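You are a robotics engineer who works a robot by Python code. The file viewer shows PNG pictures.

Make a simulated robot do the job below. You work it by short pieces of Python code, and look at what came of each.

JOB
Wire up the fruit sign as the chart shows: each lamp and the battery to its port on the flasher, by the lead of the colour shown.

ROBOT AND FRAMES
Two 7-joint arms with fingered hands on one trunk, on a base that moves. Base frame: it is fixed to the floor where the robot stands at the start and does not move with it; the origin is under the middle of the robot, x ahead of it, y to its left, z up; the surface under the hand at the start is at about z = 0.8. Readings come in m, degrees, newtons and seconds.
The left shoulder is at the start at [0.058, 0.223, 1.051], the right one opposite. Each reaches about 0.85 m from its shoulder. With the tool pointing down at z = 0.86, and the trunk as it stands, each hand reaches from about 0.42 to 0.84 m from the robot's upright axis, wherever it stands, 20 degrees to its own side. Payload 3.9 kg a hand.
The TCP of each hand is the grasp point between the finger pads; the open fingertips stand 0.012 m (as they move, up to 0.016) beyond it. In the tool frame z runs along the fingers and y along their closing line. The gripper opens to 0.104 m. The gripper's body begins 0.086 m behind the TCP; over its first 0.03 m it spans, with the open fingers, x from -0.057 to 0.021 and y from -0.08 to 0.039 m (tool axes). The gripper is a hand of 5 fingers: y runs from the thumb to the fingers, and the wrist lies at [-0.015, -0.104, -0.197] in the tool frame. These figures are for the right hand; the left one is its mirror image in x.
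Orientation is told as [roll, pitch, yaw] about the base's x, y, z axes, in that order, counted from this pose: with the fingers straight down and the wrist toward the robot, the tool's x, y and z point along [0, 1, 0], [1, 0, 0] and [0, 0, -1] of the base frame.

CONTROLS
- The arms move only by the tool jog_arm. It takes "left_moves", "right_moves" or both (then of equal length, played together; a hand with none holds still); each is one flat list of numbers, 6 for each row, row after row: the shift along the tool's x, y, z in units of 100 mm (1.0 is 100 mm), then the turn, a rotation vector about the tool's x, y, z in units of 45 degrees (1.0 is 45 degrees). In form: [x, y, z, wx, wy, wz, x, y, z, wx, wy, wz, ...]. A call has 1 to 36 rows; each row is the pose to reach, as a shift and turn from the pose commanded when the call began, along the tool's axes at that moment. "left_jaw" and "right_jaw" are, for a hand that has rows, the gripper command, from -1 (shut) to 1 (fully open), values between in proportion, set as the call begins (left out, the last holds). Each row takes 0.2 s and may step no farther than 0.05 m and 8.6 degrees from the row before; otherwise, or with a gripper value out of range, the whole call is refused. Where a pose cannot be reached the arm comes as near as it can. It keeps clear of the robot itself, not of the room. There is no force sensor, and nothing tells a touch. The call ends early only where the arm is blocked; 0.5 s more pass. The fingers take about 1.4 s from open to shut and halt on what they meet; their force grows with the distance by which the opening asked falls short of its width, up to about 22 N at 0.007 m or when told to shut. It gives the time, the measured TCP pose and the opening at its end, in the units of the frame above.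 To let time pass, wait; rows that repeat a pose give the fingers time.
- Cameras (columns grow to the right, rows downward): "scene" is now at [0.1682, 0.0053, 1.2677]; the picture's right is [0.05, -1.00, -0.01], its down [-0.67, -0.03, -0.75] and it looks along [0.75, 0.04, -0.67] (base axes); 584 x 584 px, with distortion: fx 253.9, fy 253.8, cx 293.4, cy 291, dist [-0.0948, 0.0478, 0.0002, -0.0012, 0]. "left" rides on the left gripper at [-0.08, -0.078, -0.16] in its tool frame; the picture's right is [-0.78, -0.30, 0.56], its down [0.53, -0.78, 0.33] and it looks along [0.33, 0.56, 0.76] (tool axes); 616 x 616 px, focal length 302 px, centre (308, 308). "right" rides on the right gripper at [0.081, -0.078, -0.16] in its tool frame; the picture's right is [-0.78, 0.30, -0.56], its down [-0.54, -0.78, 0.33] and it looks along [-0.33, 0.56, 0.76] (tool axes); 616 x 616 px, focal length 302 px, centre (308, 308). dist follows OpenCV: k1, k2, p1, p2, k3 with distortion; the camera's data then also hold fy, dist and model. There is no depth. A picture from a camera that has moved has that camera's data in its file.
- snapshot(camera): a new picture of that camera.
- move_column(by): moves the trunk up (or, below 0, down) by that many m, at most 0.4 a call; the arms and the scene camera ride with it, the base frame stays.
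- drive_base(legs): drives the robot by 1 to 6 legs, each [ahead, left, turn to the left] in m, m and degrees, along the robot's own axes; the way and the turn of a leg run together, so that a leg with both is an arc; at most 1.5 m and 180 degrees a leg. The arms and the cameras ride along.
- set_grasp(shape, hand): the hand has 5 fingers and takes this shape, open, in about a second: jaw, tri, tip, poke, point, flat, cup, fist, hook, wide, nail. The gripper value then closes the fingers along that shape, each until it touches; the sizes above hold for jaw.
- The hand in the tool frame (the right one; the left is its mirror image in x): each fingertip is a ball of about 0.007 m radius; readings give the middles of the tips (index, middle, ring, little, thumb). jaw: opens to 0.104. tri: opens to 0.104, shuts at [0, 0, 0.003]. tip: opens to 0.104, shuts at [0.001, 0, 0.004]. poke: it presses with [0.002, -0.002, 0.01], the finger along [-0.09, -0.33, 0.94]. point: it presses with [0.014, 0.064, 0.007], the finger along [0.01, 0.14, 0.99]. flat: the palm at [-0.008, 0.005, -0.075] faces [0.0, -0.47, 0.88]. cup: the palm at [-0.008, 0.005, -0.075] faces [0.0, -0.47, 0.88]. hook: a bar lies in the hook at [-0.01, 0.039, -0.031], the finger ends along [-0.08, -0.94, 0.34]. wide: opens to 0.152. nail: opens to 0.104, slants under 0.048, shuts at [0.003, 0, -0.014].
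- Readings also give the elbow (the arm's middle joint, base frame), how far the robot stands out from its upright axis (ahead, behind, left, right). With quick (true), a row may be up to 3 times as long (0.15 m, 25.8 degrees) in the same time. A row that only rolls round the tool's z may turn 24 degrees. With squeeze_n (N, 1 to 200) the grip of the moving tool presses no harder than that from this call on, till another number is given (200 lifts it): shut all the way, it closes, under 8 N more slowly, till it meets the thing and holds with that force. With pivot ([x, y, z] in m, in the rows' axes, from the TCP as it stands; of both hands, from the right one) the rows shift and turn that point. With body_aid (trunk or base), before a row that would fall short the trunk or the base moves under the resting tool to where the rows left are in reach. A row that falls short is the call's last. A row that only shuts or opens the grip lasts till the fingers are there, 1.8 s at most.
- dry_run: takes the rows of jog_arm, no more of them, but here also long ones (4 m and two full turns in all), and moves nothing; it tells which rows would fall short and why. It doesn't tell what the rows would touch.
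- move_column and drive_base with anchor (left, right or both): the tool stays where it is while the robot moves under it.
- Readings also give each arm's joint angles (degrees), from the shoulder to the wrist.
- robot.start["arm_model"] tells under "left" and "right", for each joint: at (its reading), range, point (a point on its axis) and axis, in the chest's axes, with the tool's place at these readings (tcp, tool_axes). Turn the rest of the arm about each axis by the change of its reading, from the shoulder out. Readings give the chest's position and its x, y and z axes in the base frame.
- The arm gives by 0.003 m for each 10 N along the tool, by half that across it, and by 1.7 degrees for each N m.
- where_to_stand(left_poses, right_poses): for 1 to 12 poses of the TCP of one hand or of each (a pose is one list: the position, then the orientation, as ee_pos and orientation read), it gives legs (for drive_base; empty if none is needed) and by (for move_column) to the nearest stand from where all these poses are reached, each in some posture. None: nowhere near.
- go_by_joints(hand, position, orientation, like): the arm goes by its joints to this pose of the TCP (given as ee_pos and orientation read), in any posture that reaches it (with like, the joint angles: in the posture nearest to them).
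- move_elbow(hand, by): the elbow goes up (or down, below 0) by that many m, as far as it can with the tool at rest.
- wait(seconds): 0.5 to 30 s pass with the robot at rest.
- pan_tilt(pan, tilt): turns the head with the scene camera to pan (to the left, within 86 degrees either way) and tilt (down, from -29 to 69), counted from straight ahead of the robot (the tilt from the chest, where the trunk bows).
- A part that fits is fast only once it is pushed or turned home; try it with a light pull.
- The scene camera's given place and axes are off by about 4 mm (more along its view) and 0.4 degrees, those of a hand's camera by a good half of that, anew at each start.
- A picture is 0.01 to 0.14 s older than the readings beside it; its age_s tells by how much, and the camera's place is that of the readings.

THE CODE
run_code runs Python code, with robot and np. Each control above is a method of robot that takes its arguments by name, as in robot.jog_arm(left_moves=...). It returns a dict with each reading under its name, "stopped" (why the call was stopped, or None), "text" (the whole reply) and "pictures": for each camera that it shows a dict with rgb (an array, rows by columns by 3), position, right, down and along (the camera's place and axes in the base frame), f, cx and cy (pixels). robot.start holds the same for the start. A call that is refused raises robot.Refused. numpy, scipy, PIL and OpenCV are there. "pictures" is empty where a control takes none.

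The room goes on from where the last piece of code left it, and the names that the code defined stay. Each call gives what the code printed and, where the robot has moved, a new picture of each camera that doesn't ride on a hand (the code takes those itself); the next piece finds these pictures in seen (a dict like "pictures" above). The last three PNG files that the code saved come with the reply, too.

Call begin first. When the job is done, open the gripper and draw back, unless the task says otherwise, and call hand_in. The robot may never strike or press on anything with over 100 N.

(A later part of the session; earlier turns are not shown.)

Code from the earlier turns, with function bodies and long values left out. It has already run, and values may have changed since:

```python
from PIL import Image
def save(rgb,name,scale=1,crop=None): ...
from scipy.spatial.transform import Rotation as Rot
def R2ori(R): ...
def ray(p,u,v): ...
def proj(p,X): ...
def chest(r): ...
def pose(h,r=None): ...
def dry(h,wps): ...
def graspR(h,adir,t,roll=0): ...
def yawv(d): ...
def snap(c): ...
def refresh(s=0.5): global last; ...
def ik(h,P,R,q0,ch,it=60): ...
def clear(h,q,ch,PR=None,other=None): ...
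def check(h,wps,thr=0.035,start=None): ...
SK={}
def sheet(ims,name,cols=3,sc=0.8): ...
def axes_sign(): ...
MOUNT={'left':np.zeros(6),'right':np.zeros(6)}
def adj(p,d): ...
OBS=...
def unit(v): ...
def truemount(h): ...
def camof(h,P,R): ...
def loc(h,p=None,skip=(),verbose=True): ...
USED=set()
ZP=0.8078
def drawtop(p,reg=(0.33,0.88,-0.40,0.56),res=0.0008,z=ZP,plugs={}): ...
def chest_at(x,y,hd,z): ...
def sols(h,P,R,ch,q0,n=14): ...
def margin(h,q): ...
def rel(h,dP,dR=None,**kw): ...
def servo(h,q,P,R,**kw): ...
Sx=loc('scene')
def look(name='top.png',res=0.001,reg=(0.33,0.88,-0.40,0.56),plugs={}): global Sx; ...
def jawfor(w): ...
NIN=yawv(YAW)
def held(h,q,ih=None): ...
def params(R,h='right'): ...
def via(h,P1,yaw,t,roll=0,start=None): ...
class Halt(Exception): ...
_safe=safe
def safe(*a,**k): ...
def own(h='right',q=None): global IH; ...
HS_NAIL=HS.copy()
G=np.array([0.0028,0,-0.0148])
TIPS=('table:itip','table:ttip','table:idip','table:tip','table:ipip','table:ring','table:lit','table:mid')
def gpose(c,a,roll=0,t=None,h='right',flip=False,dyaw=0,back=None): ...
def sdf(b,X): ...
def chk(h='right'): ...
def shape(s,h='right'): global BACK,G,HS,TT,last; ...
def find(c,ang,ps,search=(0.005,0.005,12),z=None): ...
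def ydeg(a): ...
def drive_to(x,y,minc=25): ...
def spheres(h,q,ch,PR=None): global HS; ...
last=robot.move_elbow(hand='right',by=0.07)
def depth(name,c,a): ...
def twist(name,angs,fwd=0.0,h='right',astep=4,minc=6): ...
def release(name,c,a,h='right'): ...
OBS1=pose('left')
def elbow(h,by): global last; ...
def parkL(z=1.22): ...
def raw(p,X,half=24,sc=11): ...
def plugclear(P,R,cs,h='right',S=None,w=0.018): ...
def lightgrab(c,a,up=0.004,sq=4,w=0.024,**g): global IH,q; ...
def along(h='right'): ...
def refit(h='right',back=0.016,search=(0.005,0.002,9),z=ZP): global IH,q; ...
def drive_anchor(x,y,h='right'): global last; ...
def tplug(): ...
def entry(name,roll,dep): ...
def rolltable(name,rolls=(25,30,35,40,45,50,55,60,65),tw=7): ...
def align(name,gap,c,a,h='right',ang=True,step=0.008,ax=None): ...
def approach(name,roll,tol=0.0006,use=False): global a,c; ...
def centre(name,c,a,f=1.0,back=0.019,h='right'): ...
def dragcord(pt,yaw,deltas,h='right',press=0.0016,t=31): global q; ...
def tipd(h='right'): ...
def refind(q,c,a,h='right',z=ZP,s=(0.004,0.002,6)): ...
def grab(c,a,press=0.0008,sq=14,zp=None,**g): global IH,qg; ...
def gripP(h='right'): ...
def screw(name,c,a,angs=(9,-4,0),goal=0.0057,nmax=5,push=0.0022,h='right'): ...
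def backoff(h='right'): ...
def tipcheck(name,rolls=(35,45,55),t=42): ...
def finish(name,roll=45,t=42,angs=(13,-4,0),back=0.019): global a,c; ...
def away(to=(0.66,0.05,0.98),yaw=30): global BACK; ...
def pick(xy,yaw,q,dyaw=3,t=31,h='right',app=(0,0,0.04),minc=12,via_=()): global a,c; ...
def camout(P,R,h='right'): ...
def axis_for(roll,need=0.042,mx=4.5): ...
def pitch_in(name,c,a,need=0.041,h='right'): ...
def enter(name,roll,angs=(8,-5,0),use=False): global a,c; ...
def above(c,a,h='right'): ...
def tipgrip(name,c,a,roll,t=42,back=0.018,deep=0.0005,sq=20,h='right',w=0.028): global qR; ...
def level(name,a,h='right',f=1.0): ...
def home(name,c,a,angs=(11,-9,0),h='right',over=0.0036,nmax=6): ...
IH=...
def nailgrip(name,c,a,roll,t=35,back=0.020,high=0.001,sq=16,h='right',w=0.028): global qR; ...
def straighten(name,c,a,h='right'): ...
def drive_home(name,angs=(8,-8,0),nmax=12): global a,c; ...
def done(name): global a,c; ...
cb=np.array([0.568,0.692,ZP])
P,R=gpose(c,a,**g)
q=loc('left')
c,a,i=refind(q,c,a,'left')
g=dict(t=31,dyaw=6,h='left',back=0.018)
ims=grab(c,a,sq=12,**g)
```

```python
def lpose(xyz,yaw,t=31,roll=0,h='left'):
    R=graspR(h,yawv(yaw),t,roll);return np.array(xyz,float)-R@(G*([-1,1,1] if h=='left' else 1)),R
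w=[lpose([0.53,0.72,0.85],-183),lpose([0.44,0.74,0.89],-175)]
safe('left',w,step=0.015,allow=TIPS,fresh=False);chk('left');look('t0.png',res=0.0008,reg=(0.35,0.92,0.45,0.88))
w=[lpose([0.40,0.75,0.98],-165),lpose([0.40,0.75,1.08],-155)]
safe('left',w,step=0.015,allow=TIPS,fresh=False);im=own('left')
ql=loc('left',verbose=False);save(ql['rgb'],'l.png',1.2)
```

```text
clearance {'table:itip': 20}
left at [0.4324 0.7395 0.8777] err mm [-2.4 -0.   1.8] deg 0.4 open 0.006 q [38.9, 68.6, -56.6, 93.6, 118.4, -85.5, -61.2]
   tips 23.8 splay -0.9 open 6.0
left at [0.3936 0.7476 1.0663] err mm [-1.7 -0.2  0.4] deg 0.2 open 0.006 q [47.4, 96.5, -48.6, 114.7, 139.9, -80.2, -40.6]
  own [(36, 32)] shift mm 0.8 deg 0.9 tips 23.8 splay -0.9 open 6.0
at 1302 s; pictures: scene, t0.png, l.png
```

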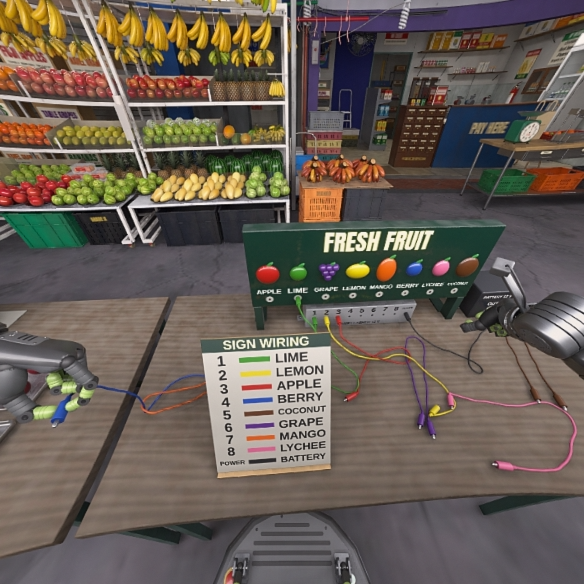

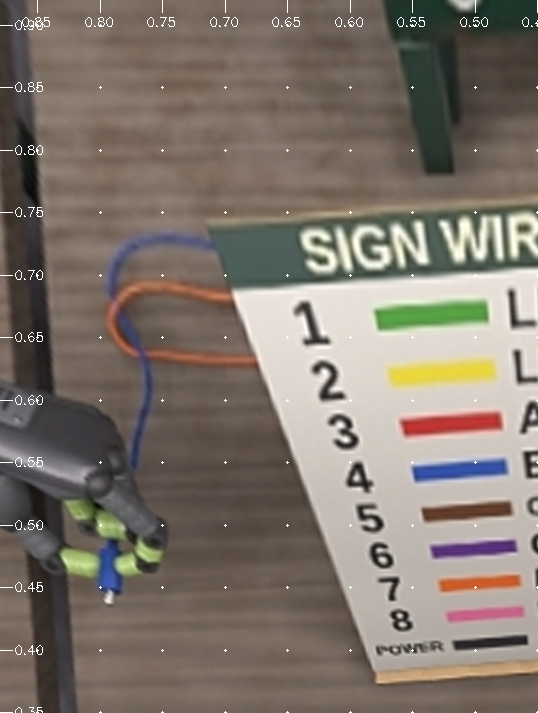

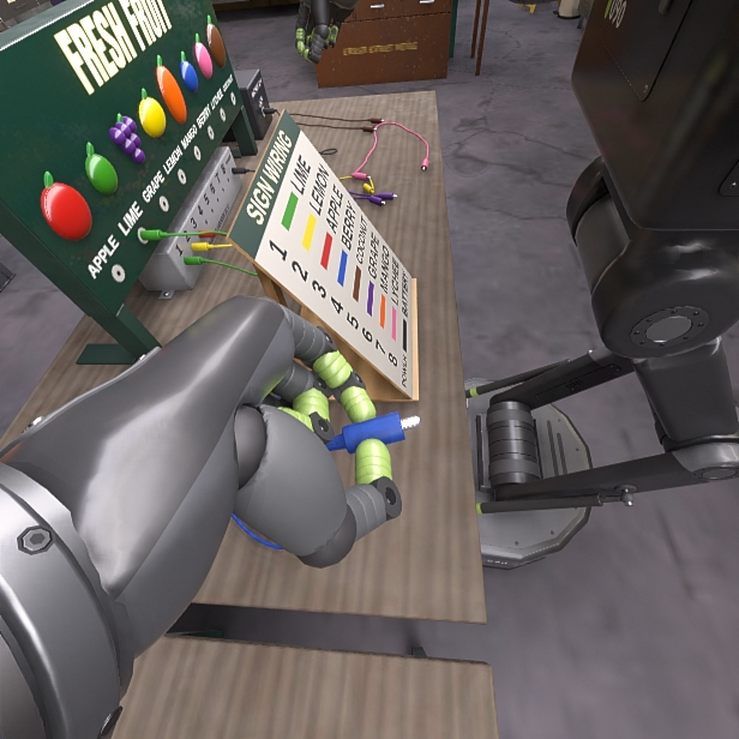

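```python
def head(p,t):
    global last
    last=robot.pan_tilt(pan=p,tilt=t)
head(28,45)
s=snap('scene');u=proj(s,np.array([0.6,0.72,0.85])).astype(int)
save(s['rgb'],'s.png',4,crop=(u[0]-130,u[1]-110,u[0]+110,u[1]+110))
```

```text
at 1304 s; pictures: scene, s.png
```

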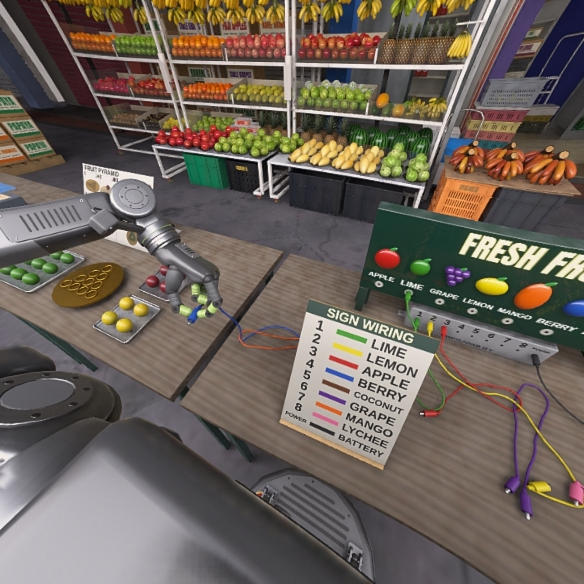

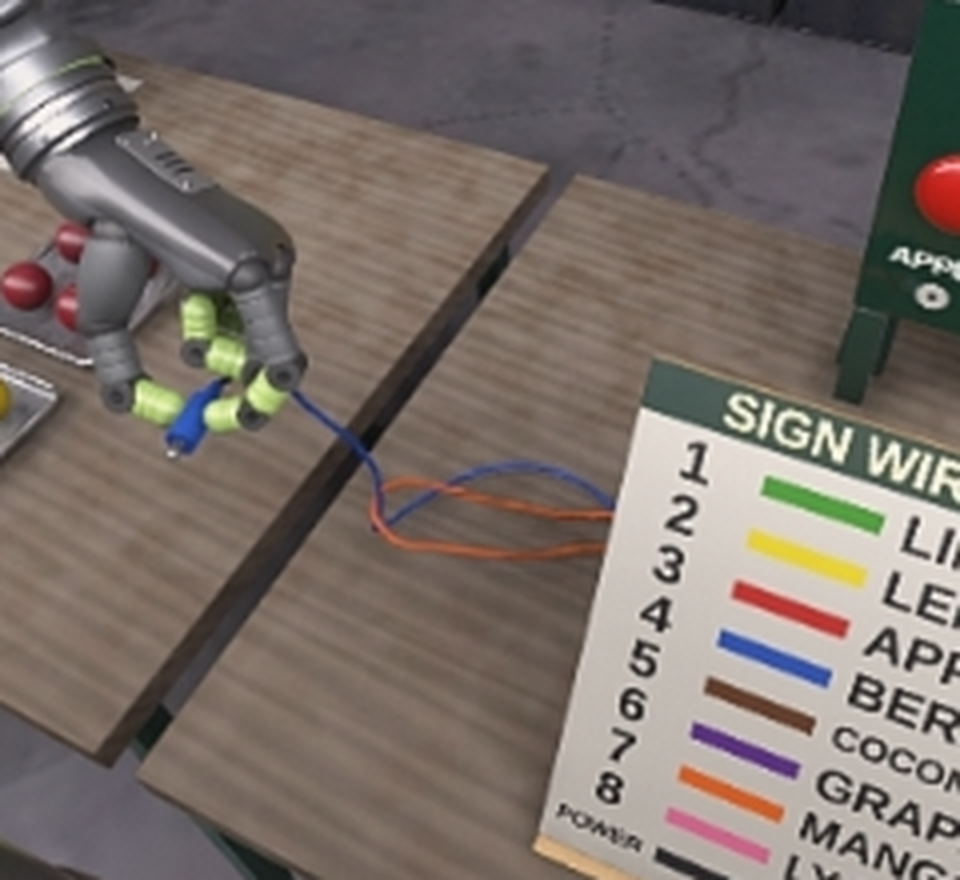

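```python
def zoom(X,half=130,sc=3):
    s=snap('scene');u=proj(s,np.array(X)).astype(int);im=Image.fromarray(s['rgb']).crop((u[0]-half,u[1]-half,u[0]+half,u[1]+half))
    return np.array(im.resize((int(2*half*sc),)*2,Image.LANCZOS))
ims=[]
for p_,yw in (([0.42,0.74,1.14],-150),([0.45,0.72,1.21],-140),([0.49,0.71,1.28],-130)):
    safe('left',[lpose(p_,yw)],step=0.012,astep=4,fresh=False,quiet=True);chk('left');refresh(.5);ims.append(zoom([0.58,0.70,0.95],130,2))
sheet(ims,'a.png',3,1)
```

```text
tips 22.3 splay -1.2 open 6.0
   tips 22.3 splay -1.2 open 6.0
   tips 21.6 splay -1.9 open 6.4
at 1312 s; pictures: scene, a.png
```

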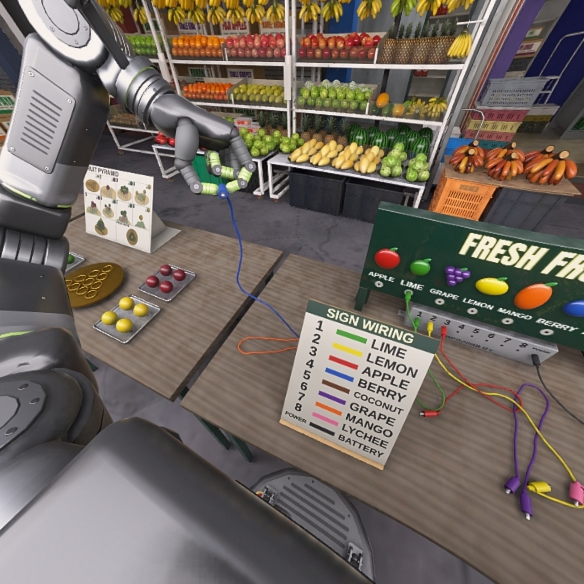

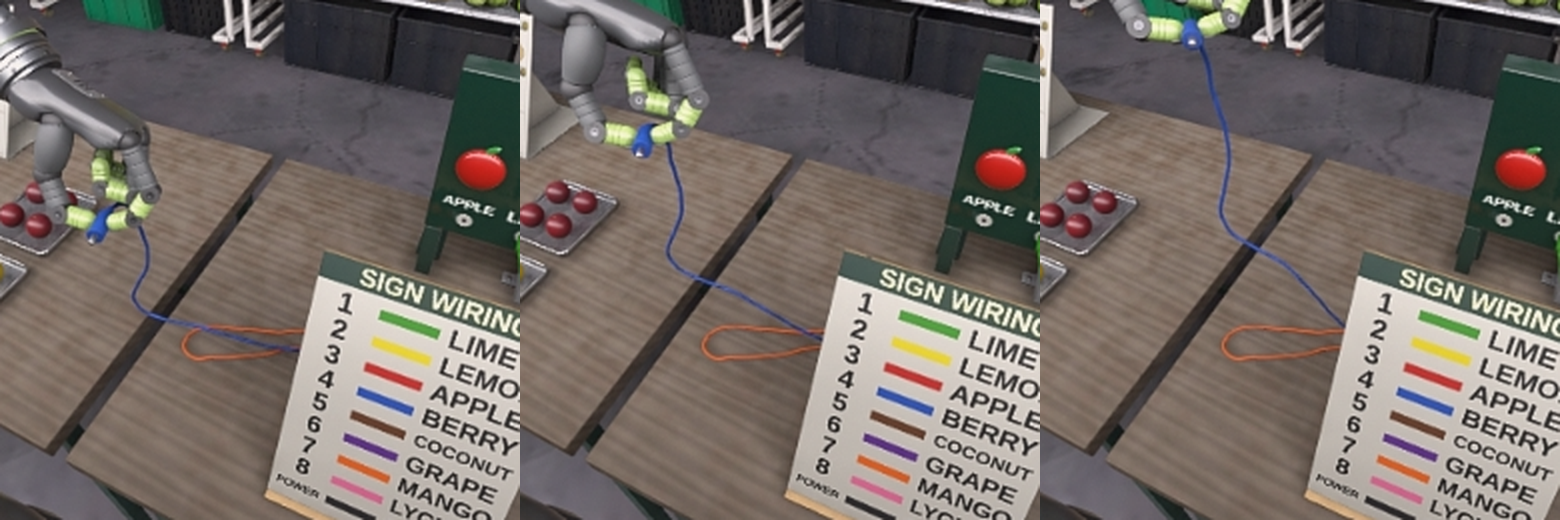

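```python
w=[lpose([0.56,0.68,1.36],-115,45),lpose([0.62,0.66,1.43],-100,60),lpose([0.63,0.66,1.50],-90,65)]
print(check('left',w),dry('left',w)[:300])
safe('left',w,step=0.012,astep=4,fresh=False);chk('left');head(25,25);refresh(2)
im=own('left');Image.fromarray(im).save('p.png')
```

```text
({}, np.float64(0.0), array([106.,  48., -40.,  74., 104., -84.,  63.])) every row is in reach
left fingertips at the last pose, as now bent (base frame): [[0.638, 0.658, 1.501], [0.627, 0.704, 1.509], [0.624, 0.717, 1.497], [0.624, 0.727, 1.489], [0.615, 0.66, 1.499]]
left at [0.6296 0.6475 1.49  ] err mm [-0.4 -0.3 -1.2] deg 0.3 open 0.0063 q [106.0, 47.8, -39.7, 74.4, 104.6, -83.8, 63.5]
   tips 21.6 splay -0.5 open 6.3
  own [(36, 33)] shift mm 0.4 deg 5.3 tips 21.6 splay -0.5 open 6.3
at 1322 s; pictures: scene, p.png
```

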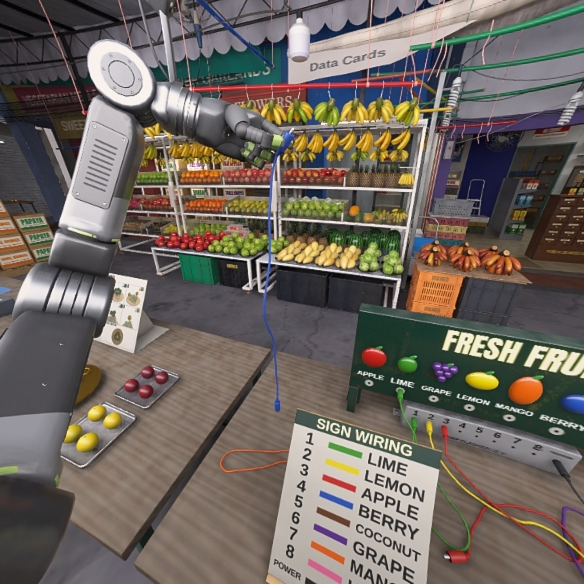

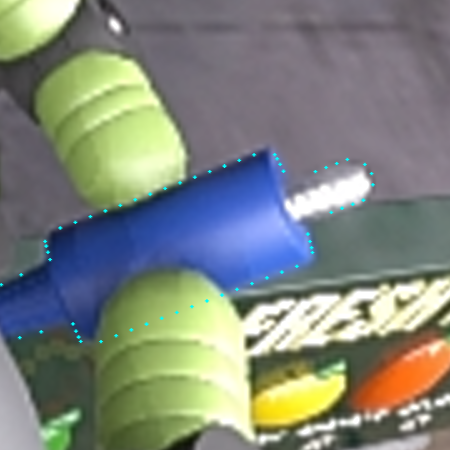

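```python
def lowplug(u,v):
    s=snap('scene');o=s['position'];d=ray(s,u,v);d=d[1] if isinstance(d,tuple) else d
    cH,aH=held('left',adj(snap('left'),MOUNT['left']));top_=cH-aH*0.045
    k=((top_-o)[:2]@d[:2])/(d[:2]@d[:2]);return top_,o+d*k
print(lowplug(277,411))
for yw in (-130,-160,-185):
    for b in ((0.16,-0.15),(0.12,-0.15),(0.16,-0.05)):
        ch=chest_at(b[0],b[1],0,chest(last)[0][2]);PR=lpose([0.60,0.165,0.812],yw)
        L=sols('left',*PR,ch,[55,40,-62,55,107,-90,-50])
        if not L: print(yw,b,'none');continue
        o=[(round(min(v[0] for k,v in clear('left',q_,ch,PR).items() if k[0] in('chart','strut','sign'))*1000),int(q_[1]),round(margin('left',q_))) for q_ in L[::2]]
        print(yw,b,o)
```

```text
(array([0.6264, 0.6788, 1.4814]), array([0.6198, 0.6898, 0.9087]))
-130 (0.16, -0.15) [(14, 8, 3), (14, 14, 9), (14, 21, 16), (5, 28, 24), (-5, 36, 31), (-13, 42, 38), (-19, 48, 44), (-23, 53, 48), (-26, 56, 40), (-27, 57, 30), (-27, 58, 21), (-26, 57, 11), (-25, 56, 0)]
-130 (0.12, -0.15) [(14, 9, 4), (14, 14, 9), (14, 19, 15), (9, 25, 21), (1, 32, 27), (-6, 37, 33), (-12, 42, 38), (-16, 46, 42), (-18, 49, 40), (-19, 50, 29), (-19, 50, 18), (-18, 50, 6)]
-130 (0.16, -0.05) [(14, -3, -8), (14, 3, -1), (2, 11, 7), (-11, 20, 16), (-23, 29, 24), (-34, 37, 32), (-41, 43, 39), (-46, 48, 44), (-46, 51, 47), (-47, 53, 42), (-47, 54, 32), (-46, 53, 21), (-46, 51, 9), (-45, 50, 0)]
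-160 (0.16, -0.15) [(15, 39, 1), (11, 41, 13), (10, 42, 25), (10, 42, 32), (12, 40, 28), (16, 38, 24), (21, 35, 19), (29, 31, 14), (38, 26, 9), (47, 22, 5), (57, 17, 1)]
-160 (0.12, -0.15) none
-160 (0.16, -0.05) [(-29, 36, 0), (-33, 38, 10), (-36, 39, 22), (-37, 40, 33), (-37, 39, 35), (-35, 37, 32), (-29, 33, 29), (-19, 29, 23), (-4, 23, 17), (12, 17, 10), (30, 11, 5), (44, 5, 0)]
-185 (0.16, -0.15) [(26, 20, 0), (26, 20, 6), (26, 21, 6), (26, 21, 7), (26, 21, 7), (26, 21, 8), (26, 20, 7), (26, 19, 7), (26, 18, 6), (26, 17, 5), (26, 16, 5), (26, 16, 5), (26, 15, 4)]
-185 (0.12, -0.15) none
-185 (0.16, -0.05) [(26, 21, 0), (19, 23, 11), (14, 25, 20), (11, 26, 21), (11, 25, 21), (14, 24, 18), (20, 22, 13), (26, 19, 9), (26, 15, 4), (26, 11, 0)]
at 1322 s; pictures: none, as the robot has not moved
```

```python
head(10,30)
drive_to(0.156,0.20);chk('left');refresh(1.0);ims=[zoom([0.62,0.46,1.1],200,1.3)]
drive_to(0.156,-0.05);chk('left');refresh(2.0);ims.append(zoom([0.62,0.21,1.1],200,1.3))
sheet(ims,'a.png',2,1)
```

```text
base [0.158, 0.1957, -0.6] None {} {}
   tips 21.6 splay -0.5 open 6.3
base [0.1598, -0.052, 0.1] None {} {}
   tips 21.6 splay -0.5 open 6.3
at 1332 s; pictures: scene, a.png
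```

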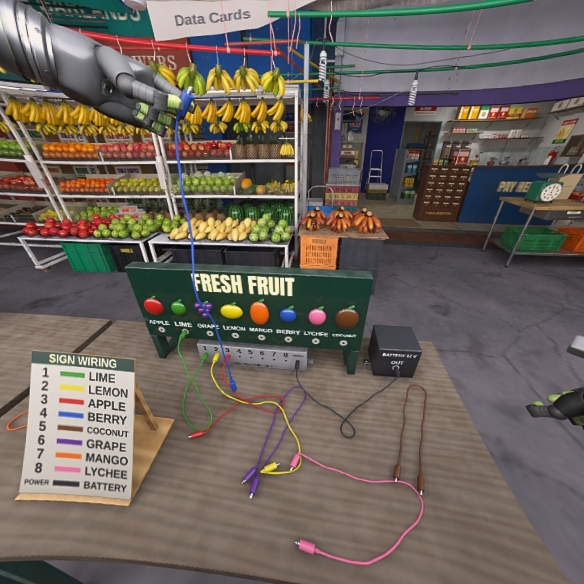

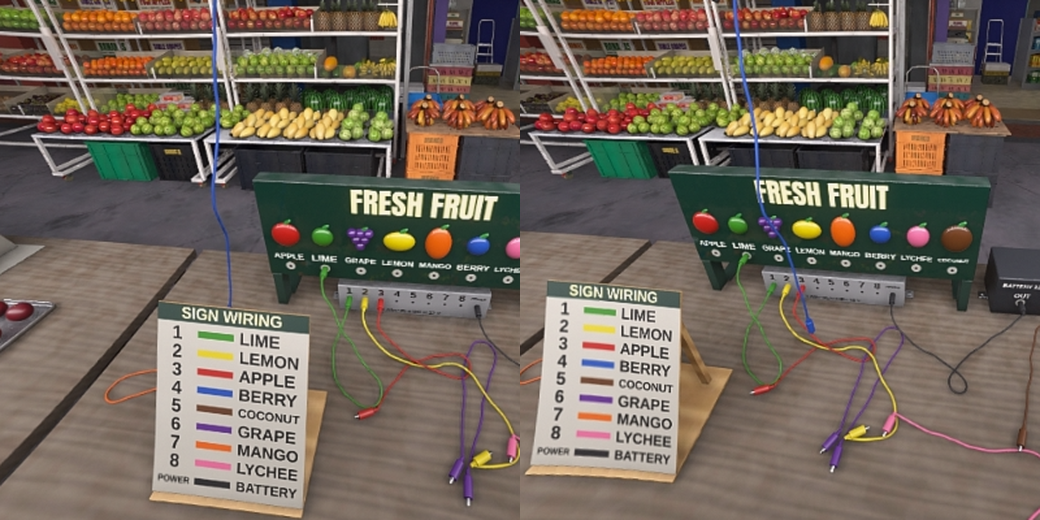

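```python
drive_to(0.06,-0.05);chk('left');head(8,38)
path=[([0.50,0.255,1.42],-90,62),([0.495,0.255,1.385],-90,60),([0.43,0.225,1.30],-75,55),([0.40,0.18,1.22],-55,48),([0.43,0.14,1.14],-35,42),([0.52,0.15,1.00],-15,36),([0.60,0.165,0.88],-5,31),([0.615,0.168,0.825],0,31)]
w=[lpose(*p) for p in path]
print(check('left',w),dry('left',w)[:400])
refresh(4);print(lowplug(*np.array([250,400])))
```

```text
base [0.057, -0.0452, -0.4] None {} {}
   tips 21.6 splay -0.5 open 6.3
({'table:itip': 15, 'table:palm': 33}, np.float64(0.0396), array([  71.,   24., -106.,   79.,   35.,  -89.,  172.])) left hand would fall short: row 7, 8, 9, 10, 11, 12, 13, 14 (row 7: joint 4 at its end (1 is at the shoulder); short by 0.026 m and 5.0 degrees; another posture of the arm reaches the last pose; with body_aid the robot looks for a place from which the rows are in reach)
left fingertips at the last pose, as now bent (base frame): [[0.617, 0.177, 0.825], [0.583, 0.166, 0.857], [0.566, 0.163, 0.855],
(array([0.5282, 0.2073, 1.4809]), array([0.5468, 0.1709, 0.6228]))
at 1342 s; pictures: scene
```

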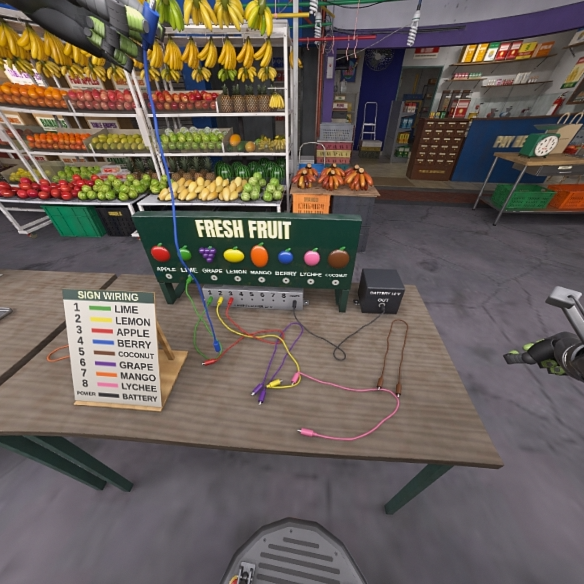

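```python
print(lowplug(217,351))
safe('left',[lpose([0.60,0.23,1.49],-90,62)],step=0.01,quiet=True)
drive_to(-0.04,-0.05);chk('left')
path=[([0.495,0.265,1.43],-90,60),([0.49,0.265,1.385],-90,58),([0.43,0.235,1.30],-85,52),([0.40,0.18,1.22],-80,45),([0.43,0.145,1.14],-65,40),([0.52,0.15,1.00],-35,34),([0.60,0.165,0.88],-15,31),([0.615,0.168,0.825],-10,31)]
w=[lpose(*p) for p in path]
print(check('left',w),dry('left',w)[:300])
refresh(5)
```

```text
(array([0.5282, 0.2073, 1.4809]), array([0.521 , 0.218 , 0.9139]))
base [-0.0395, -0.0522, -0.0] None {} {}
   tips 21.6 splay -0.5 open 6.3
({'table:itip': 15, 'table:palm': 33}, np.float64(0.0), array([ 56.,  16., -70.,  54.,  10., -76., 138.])) every row is in reach
left fingertips at the last pose, as now bent (base frame): [[0.618, 0.178, 0.824], [0.584, 0.173, 0.856], [0.566, 0.173, 0.854], [0.553, 0.175, 0.852], [0.613, 0.156, 0.825]]
at 1352 s; pictures: scene
```

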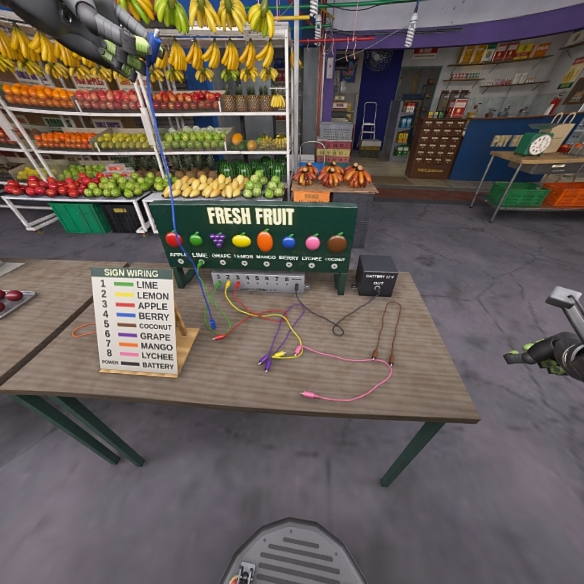

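```python
path[0]=([0.495,0.25,1.43],-90,60);path[1]=([0.49,0.25,1.385],-90,58);path[2]=([0.435,0.215,1.30],-85,52);path[3]=([0.41,0.17,1.22],-80,45)
w=[lpose(*p) for p in path];ims=[]
head(10,42)
safe('left',w[:2],step=0.01,astep=4,quiet=True);refresh(1.5);ims.append(zoom([0.5,0.2,0.85],90,3))
safe('left',w[2:4],step=0.01,astep=4,quiet=True,fresh=False);refresh(.5);ims.append(zoom([0.5,0.2,0.85],90,3));chk('left')
sheet(ims,'a.png',2,1)
```

```text
tips 22.7 splay -1.3 open 5.9
at 1365 s; pictures: scene, a.png
```

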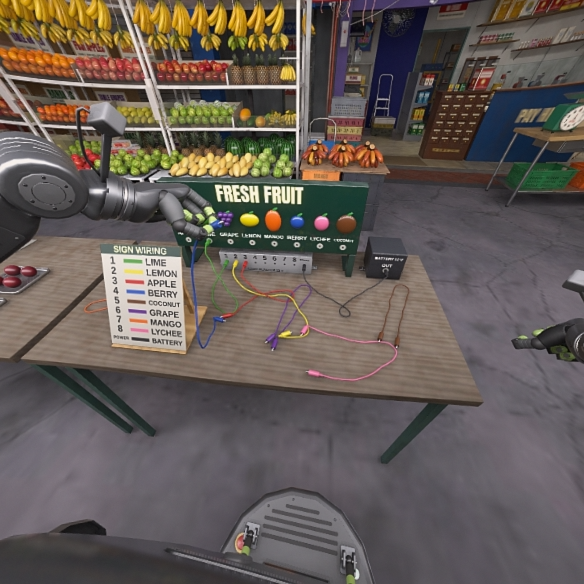

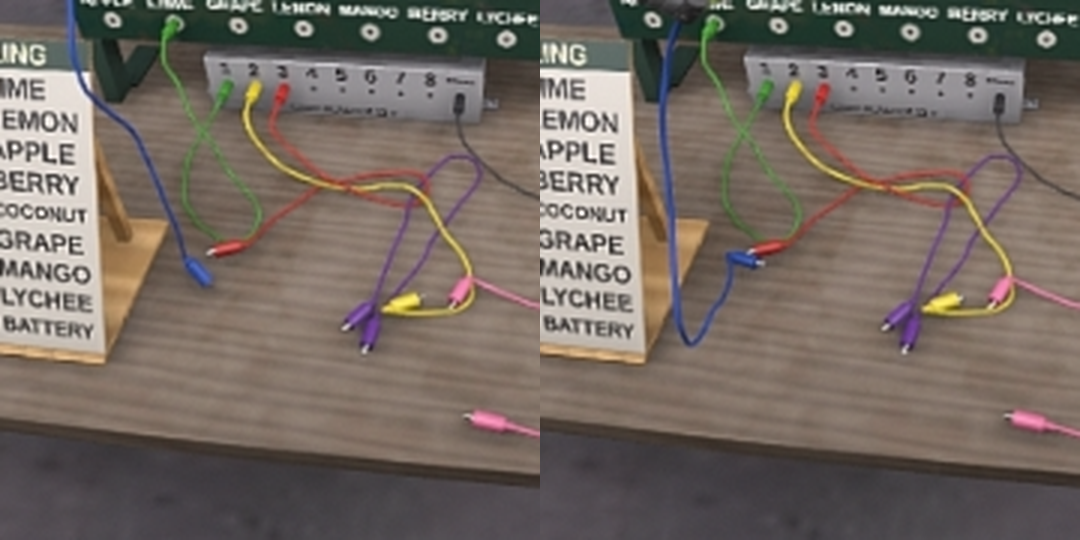

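```python
ims=[]
safe('left',w[4:6],step=0.01,astep=4,quiet=True,fresh=False);refresh(.5);ims.append(zoom([0.5,0.2,0.85],90,3));chk('left')
safe('left',w[6:7],step=0.01,astep=4,quiet=True,fresh=False,allow=TIPS);refresh(.5);ims.append(zoom([0.5,0.2,0.85],90,3));im=own('left');print(tplug(),IH)
sheet(ims,'a.png',2,1);ql=loc('left');Image.fromarray(drawtop(ql,(0.40,0.82,0.0,0.40),res=0.0006)).save('t.png')
```

```text
tips 22.7 splay -1.3 open 6.0
  own [(29, 22)] shift mm 3.7 deg 0.1 tips 22.7 splay -1.3 open 6.0
152.31729219418068 (array([-0.0163, -0.0012, -0.0025]), array([-0.8852,  0.0287,  0.4644]))
  loc left 8 of 8 [ 1.  -0.4  0.8] [0.04 0.02 0.05]
at 1377 s; pictures: scene, a.png, t.png
```

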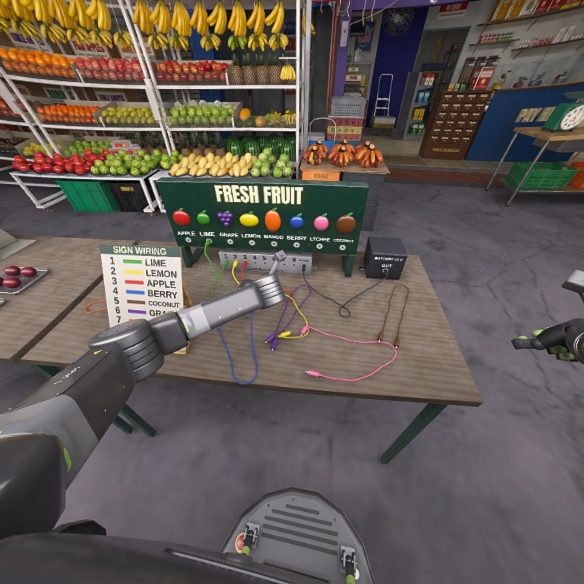

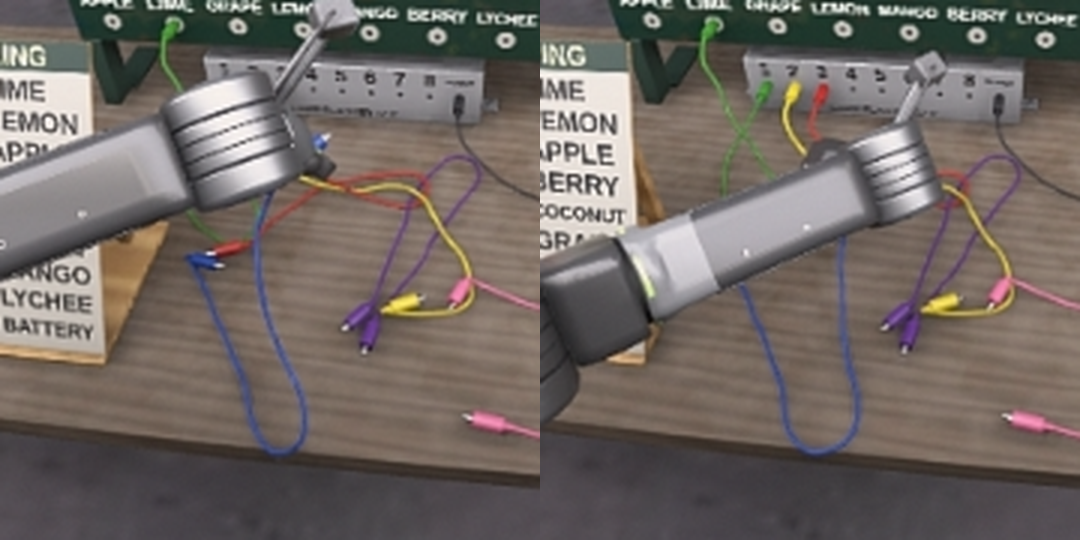

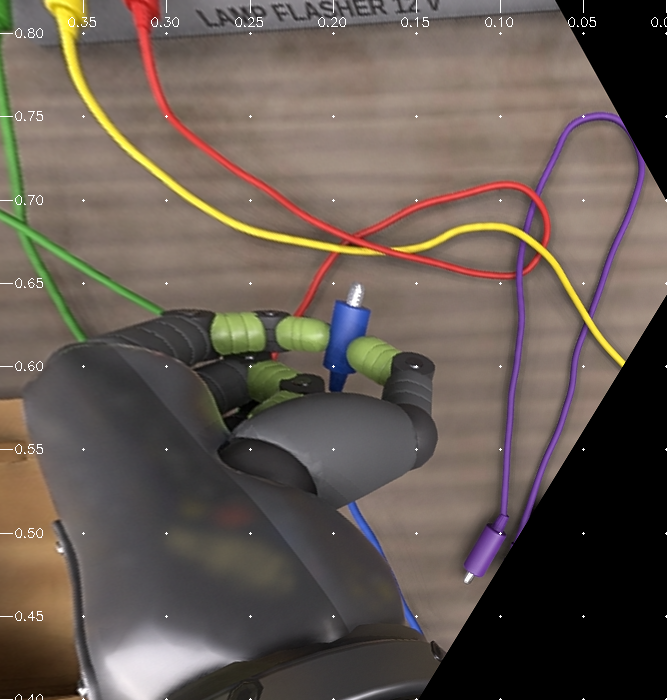

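```python
def setdown(xy,yaw,h='left',t=29):
    P,R=lpose([xy[0],xy[1],ZP],yaw,t,0,h)
    safe(h,[(P+[0,0,0.02],R)],step=0.01,astep=4,allow=TIPS,quiet=True)
    q=loc(h,verbose=False);servo(h,q,P+[0,0,0.006],R,step=0.005,quiet=True)
    q=loc(h,verbose=False);servo(h,q,P+[0,0,0.002],R,step=0.003,quiet=True)
    rel(h,[0,0,0],jaw=jawfor(0.026),quiet=True);refresh(.5);rel(h,[0,0,0.045],step=0.008,quiet=True);refresh(.5)
setdown((0.60,0.162),-3)
ql=loc('left');Image.fromarray(drawtop(ql,(0.40,0.82,0.0,0.40),res=0.0006)).save('t.png')
P,R=pose('left')
w=[(P+[-0.02,0,0.12],R),lpose([0.53,0.12,1.12],-45,45),(np.array([0.58,0.12,1.24]),OBS1[1])]
print(check('left',w),dry('left',w)[:200])
```

```text
clearance {'table:itip': 18}
  loc left 5 of 5 [ 1.5 -0.5 -0.3] [0.02 0.06 0.01]
({}, np.float64(0.1377), array([ 100.,   16.,  -28.,   14.,   82., -115.,   46.])) left hand would fall short: row 9 (row 9: the arm is stretched; short by 0.013 m and 7.0 degrees; no clear posture reaches the last pose from here; it does with the base 0.1 m ahead and 0.0 to the lef
at 1384 s; pictures: scene, t.png
```

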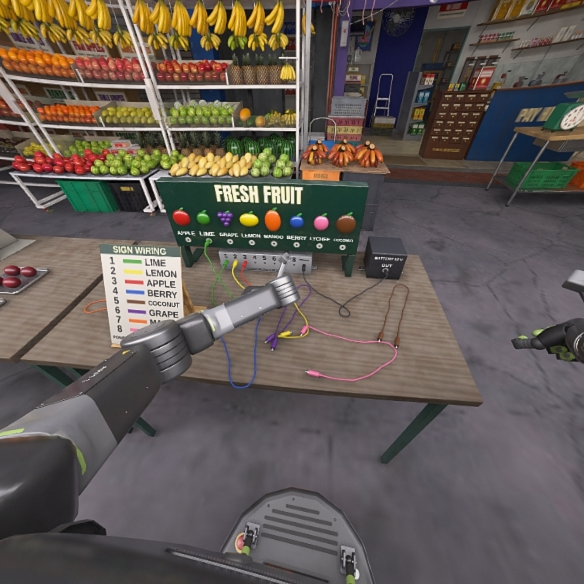

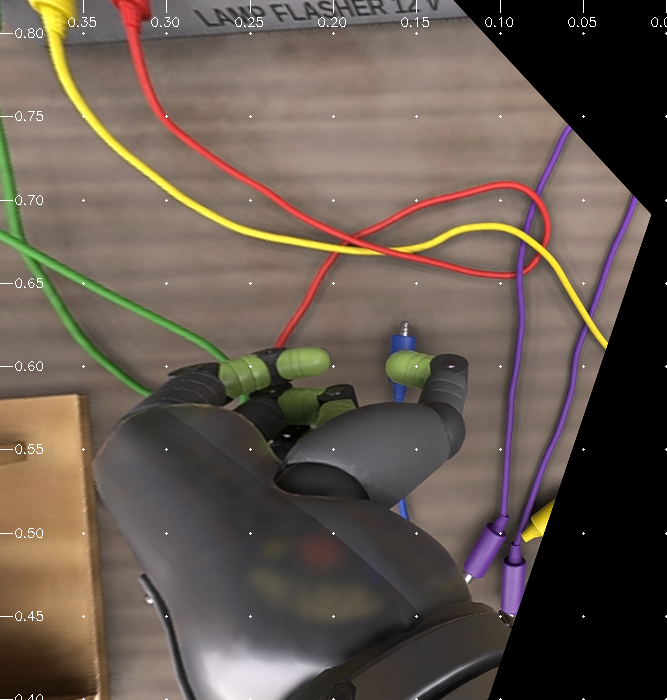

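```python
P,R=pose('left')
w=[(P+[-0.03,0,0.12],R),lpose([0.48,0.12,1.12],-45,45),(np.array([0.41,0.14,1.25]),OBS1[1])]
safe('left',w,step=0.03,jaw=jawfor(0.015));head(0,40)
drive_to(0.16,0.38)
look()
print(pose('right')[0],last['right_joint angles'])
```

```text
left at [0.4087 0.1412 1.2516] err mm [-1.3  1.2  1.6] deg 0.5 open 0.0161 q [77.3, 45.0, -34.7, 80.2, 113.5, -105.8, 83.2]
base [0.1605, 0.3816, 0.1] None {} {}
[ 0.6261 -0.0243  1.0193] [13.9, 67.5, -8.1, 123.7, 34.5, -82.1, 102.9]
at 1394 s; pictures: scene, top.png
```

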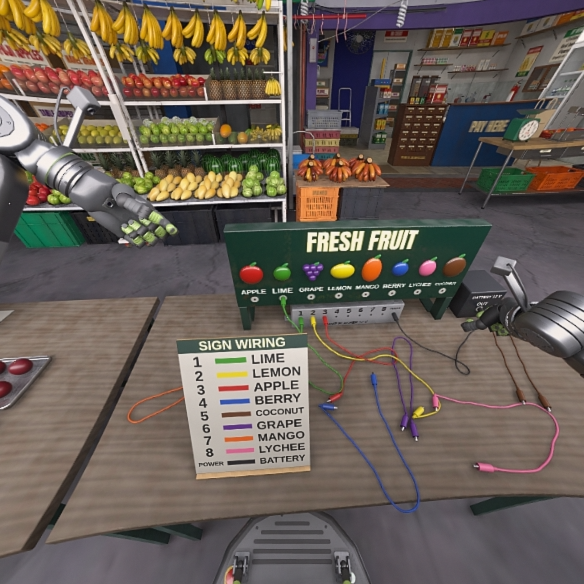

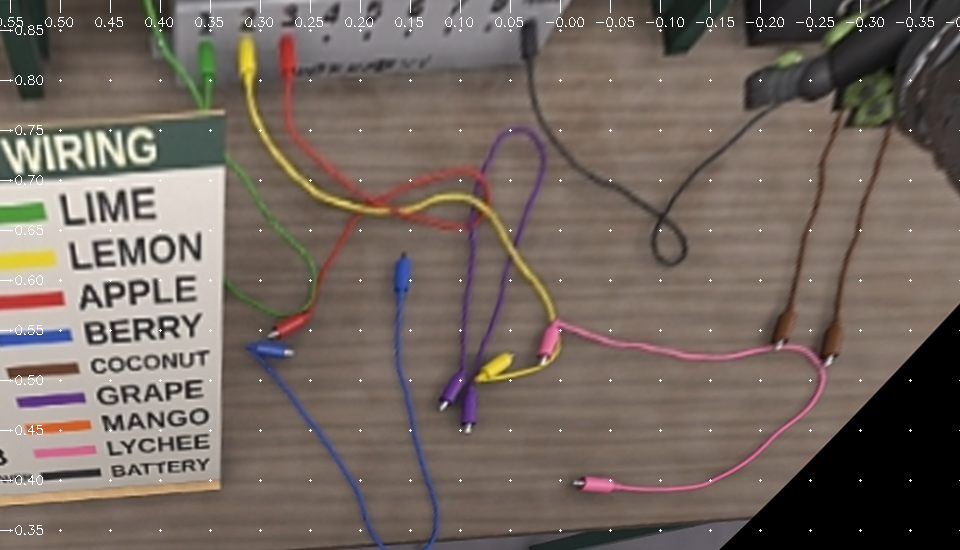

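```python
def obs_search(name,roll,n=4000,seed=0,show=4,minc=0.03,ch=None):
    rs=np.random.RandomState(seed);ch=ch or chest(last);S0=SK[name];n_,r_,u_=axes_sign()
    R=graspR('right',NIN,33,roll);P=S0-NIN*0.024-R@np.array([0.0028,0,-0.0148]);dR_=camof('right',P,R)['position']-S0
    W=[]
    for off in (0,0.035):
        q_,e=ik('right',P-NIN*off,R,last['right_joint angles'],ch,150);W.append(spheres('right',q_,ch,(P-NIN*off,R)))
    W=(np.vstack([w[0] for w in W]),np.concatenate([w[1] for w in W]),sum([w[2] for w in W],[]))
    ang=lambda d:np.degrees(np.arctan2(d@r_,d@u_));cand=[]
    for i in range(n):
        Ro=Rot.from_rotvec(rs.normal(size=3)*np.radians(12)).as_matrix()@OBS1[1]
        C=S0-NIN*rs.uniform(0.06,0.2)-r_*rs.uniform(0.08,0.42)+u_*rs.uniform(0.05,0.33)
        Po=C-Ro@truemount('left')[0];cam=camof('left',Po,Ro);uv=proj(cam,S0)
        if not(330<uv[0]<560 and 60<uv[1]<300) or (uv[0]<400 and uv[1]>210): continue
        sa=ang(dR_)-ang(C-S0)
        if not 50<sa<115: continue
        los=9
        for T in (S0-NIN*0.003,S0-NIN*0.018):
            ln=T+np.linspace(0.03,1,40)[:,None]*(C-T)
            for k in USED:
                d=ln-SK[k];s=np.clip(-d@NIN,0,0.075 if SK[k][2]>0.9 else 0.035);los=min(los,(np.linalg.norm(d+s[:,None]*NIN,axis=1)-0.007).min()/max(0.3,1))
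        if los<0.009: continue
        if min(sdf(OBS[k],ln).min() for k in('chart','strut','strut2'))<0.02: continue
        HSl=HS_NAIL.copy();HSl[:,0]*=-1;X=Po+HSl[:,:3]@Ro.T
        if min((sdf(b,X)-HSl[:,3]).min() for b in OBS.values())<minc or (X[:,2]-HSl[:,3]).min()<0.86: continue
        cand.append((np.linalg.norm(C-S0)+0.001*abs(sa-80)-min(los,0.018)*3,Po,Ro,sa,los,uv))
    cand.sort(key=lambda x:x[0]);out=[]
    for s,Po,Ro,sa,los,uv in cand[:250]:
        q_,e=ik('left',Po,Ro,last['left_joint angles'],ch,60)
        if e>1e-3 or margin('left',q_)<8: continue
        cl=min(v[0] for v in clear('left',q_,ch,(Po,Ro),W).values())
        if cl<minc: continue
        out.append((Po,Ro));print('  obs %.3f'%s,np.round(Po,3),np.round(R2ori(Ro)),'stereo %.0f los %.0f clear %.0f'%(sa,los*1e3,cl*1e3),np.round(uv))
        if len(out)>=show: break
    return out
def observe(name,roll,**k):
    for Po,Ro in obs_search(name,roll,**k):
        P,R=pose('left');top_=np.array([Po[0],Po[1]+0.02,max(Po[2],min(P[2],1.22))])
        w=[(top_,Ro),(Po,Ro)] if top_[2]-Po[2]>0.03 else [(Po,Ro)]
        if _safe('left',w,minc=22,quiet=True): return
    raise Halt('no observer pose')
name='p4';ROLL=45
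observe(name,ROLL)
import functools
_grab=grab
def grab(c,a,sq=12,**k): return _grab(c,a,sq=sq,**k)
c,a=find([0.618,0.158],0,[Sx]);P,R=gpose(c,a,t=31,dyaw=5)
safe('right',via('right',P+[0,-0.01,0.07],5,31,0),step=0.025)
q=loc('right',verbose=False);pick([0.618,0.158],0,q,dyaw=5)
```

```text
obs 0.327 [0.639 0.433 0.914] [-70.  52. -15.] stereo 75 los 15 clear 39 [433. 143.]
  obs 0.335 [0.633 0.46  0.907] [-51.  59.   5.] stereo 75 los 14 clear 37 [530. 147.]
  obs 0.335 [0.638 0.442 0.901] [-63.  49.  -9.] stereo 75 los 13 clear 38 [455. 148.]
  obs 0.349 [0.637 0.492 0.889] [-43.  35. -10.] stereo 73 los 16 clear 44 [476.  98.]
found [0.6183 0.1569 0.8078] yaw -4.7 [(50, 49)]
right at [0.6034 0.1488 0.8653] err mm [0.3 0.2 1.6] deg 0.3 open 0.0297 q [21.1, 27.5, -43.9, 115.7, -14.5, -112.4, 130.0]
found [0.6186 0.1578 0.8078] yaw -1.0 [(23, 20)]
  clearance {'table:itip': 12, 'table:palm': 30, 'chart:wrist': 28}
right at [0.6028 0.1599 0.8069] err mm [-0.5  1.4 -0.8] deg 0.2 open 0.0297 q [17.9, 25.1, -46.6, 107.3, -17.7, -104.9, 135.9]
  plug [0.6187 0.1577 0.8078] -4.1 [(41, 33)] n 2
  plug [0.6181 0.1577 0.8078] -3.5 [(40, 33)] n 2
  tool err before closing [-0.4 -0.5 -0.2]
  refit [0.6199 0.1585 0.8078] -1.2 [(40, 29)] (array([ 0.0207, -0.0004, -0.0027]), array([0.8553, 0.0435, 0.5163]))
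  tool err closed [ 0.6 -1.3  1.1] tips 38.2 splay 0.1 open 23.8
   tips 38.4 splay 0.6 open 23.2
  own [(10, 7)] shift mm 1.9 deg 6.4 tips 38.4 splay 0.6 open 23.2
at 1412 s; pictures: scene, p.png
```

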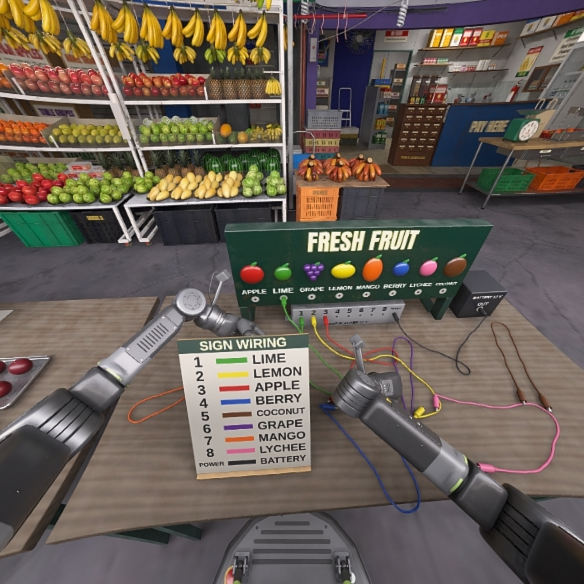

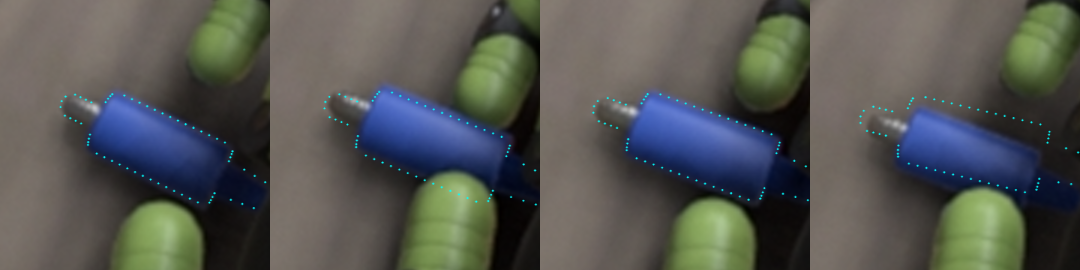

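```python
def grab(c,a,sq=12,**k):
    h=k.get('h','right')
    for tr in range(3):
        ims=_grab(c,a,sq=sq,press=0.0008-0.0006*tr,**k);f=np.array(last[h+'_fingertips'])
        if 0.004<last[h+'_opening']<0.014 and abs(f[0][0]-f[4][0])<0.005: return ims
        print('  -- regrip');c,a=held(h,qg);c[2]=ZP;a=unit(a*[1,1,0])
        rel(h,[0,0,0.002],jaw=jawfor(0.032),quiet=True);rel(h,[0,0,0.008],quiet=True);refresh(.5)
    raise Halt('no grip')
rel('right',[0,0,0],jaw=jawfor(0.032),quiet=True)
q=loc('right',verbose=False);pick([0.619,0.158],-2,q,dyaw=5,app=(0,0,0.016))
```

```text
found [0.6193 0.1581 0.8078] yaw -1.1 [(45, 37)]
  clearance {'table:itip': 12, 'table:palm': 30, 'chart:wrist': 27}
right at [0.605  0.1584 0.8091] err mm [ 1.  -0.5  1.4] deg 0.1 open 0.0274 q [18.5, 25.4, -46.6, 107.3, -17.0, -105.4, 135.8]
  plug [0.6196 0.1581 0.8078] -0.8 [(35, 31)] n 2
  plug [0.6194 0.1584 0.8078] -0.5 [(43, 34)] n 2
  tool err before closing [-0.1 -0.3 -0.2]
  refit [0.6198 0.1589 0.8078] 2.6 [(36, 29)] (array([ 0.0207,  0.0007, -0.0038]), array([0.8577, 0.0308, 0.5132]))
  tool err closed [-0.1 -0.5  0.3] tips 22.3 splay 0.8 open 11.2
   tips 25.7 splay 0.3 open 11.1
  own [(37, 32)] shift mm 1.1 deg 0.2 tips 25.7 splay 0.3 open 11.1
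at 1421 s; pictures: scene, p.png
```

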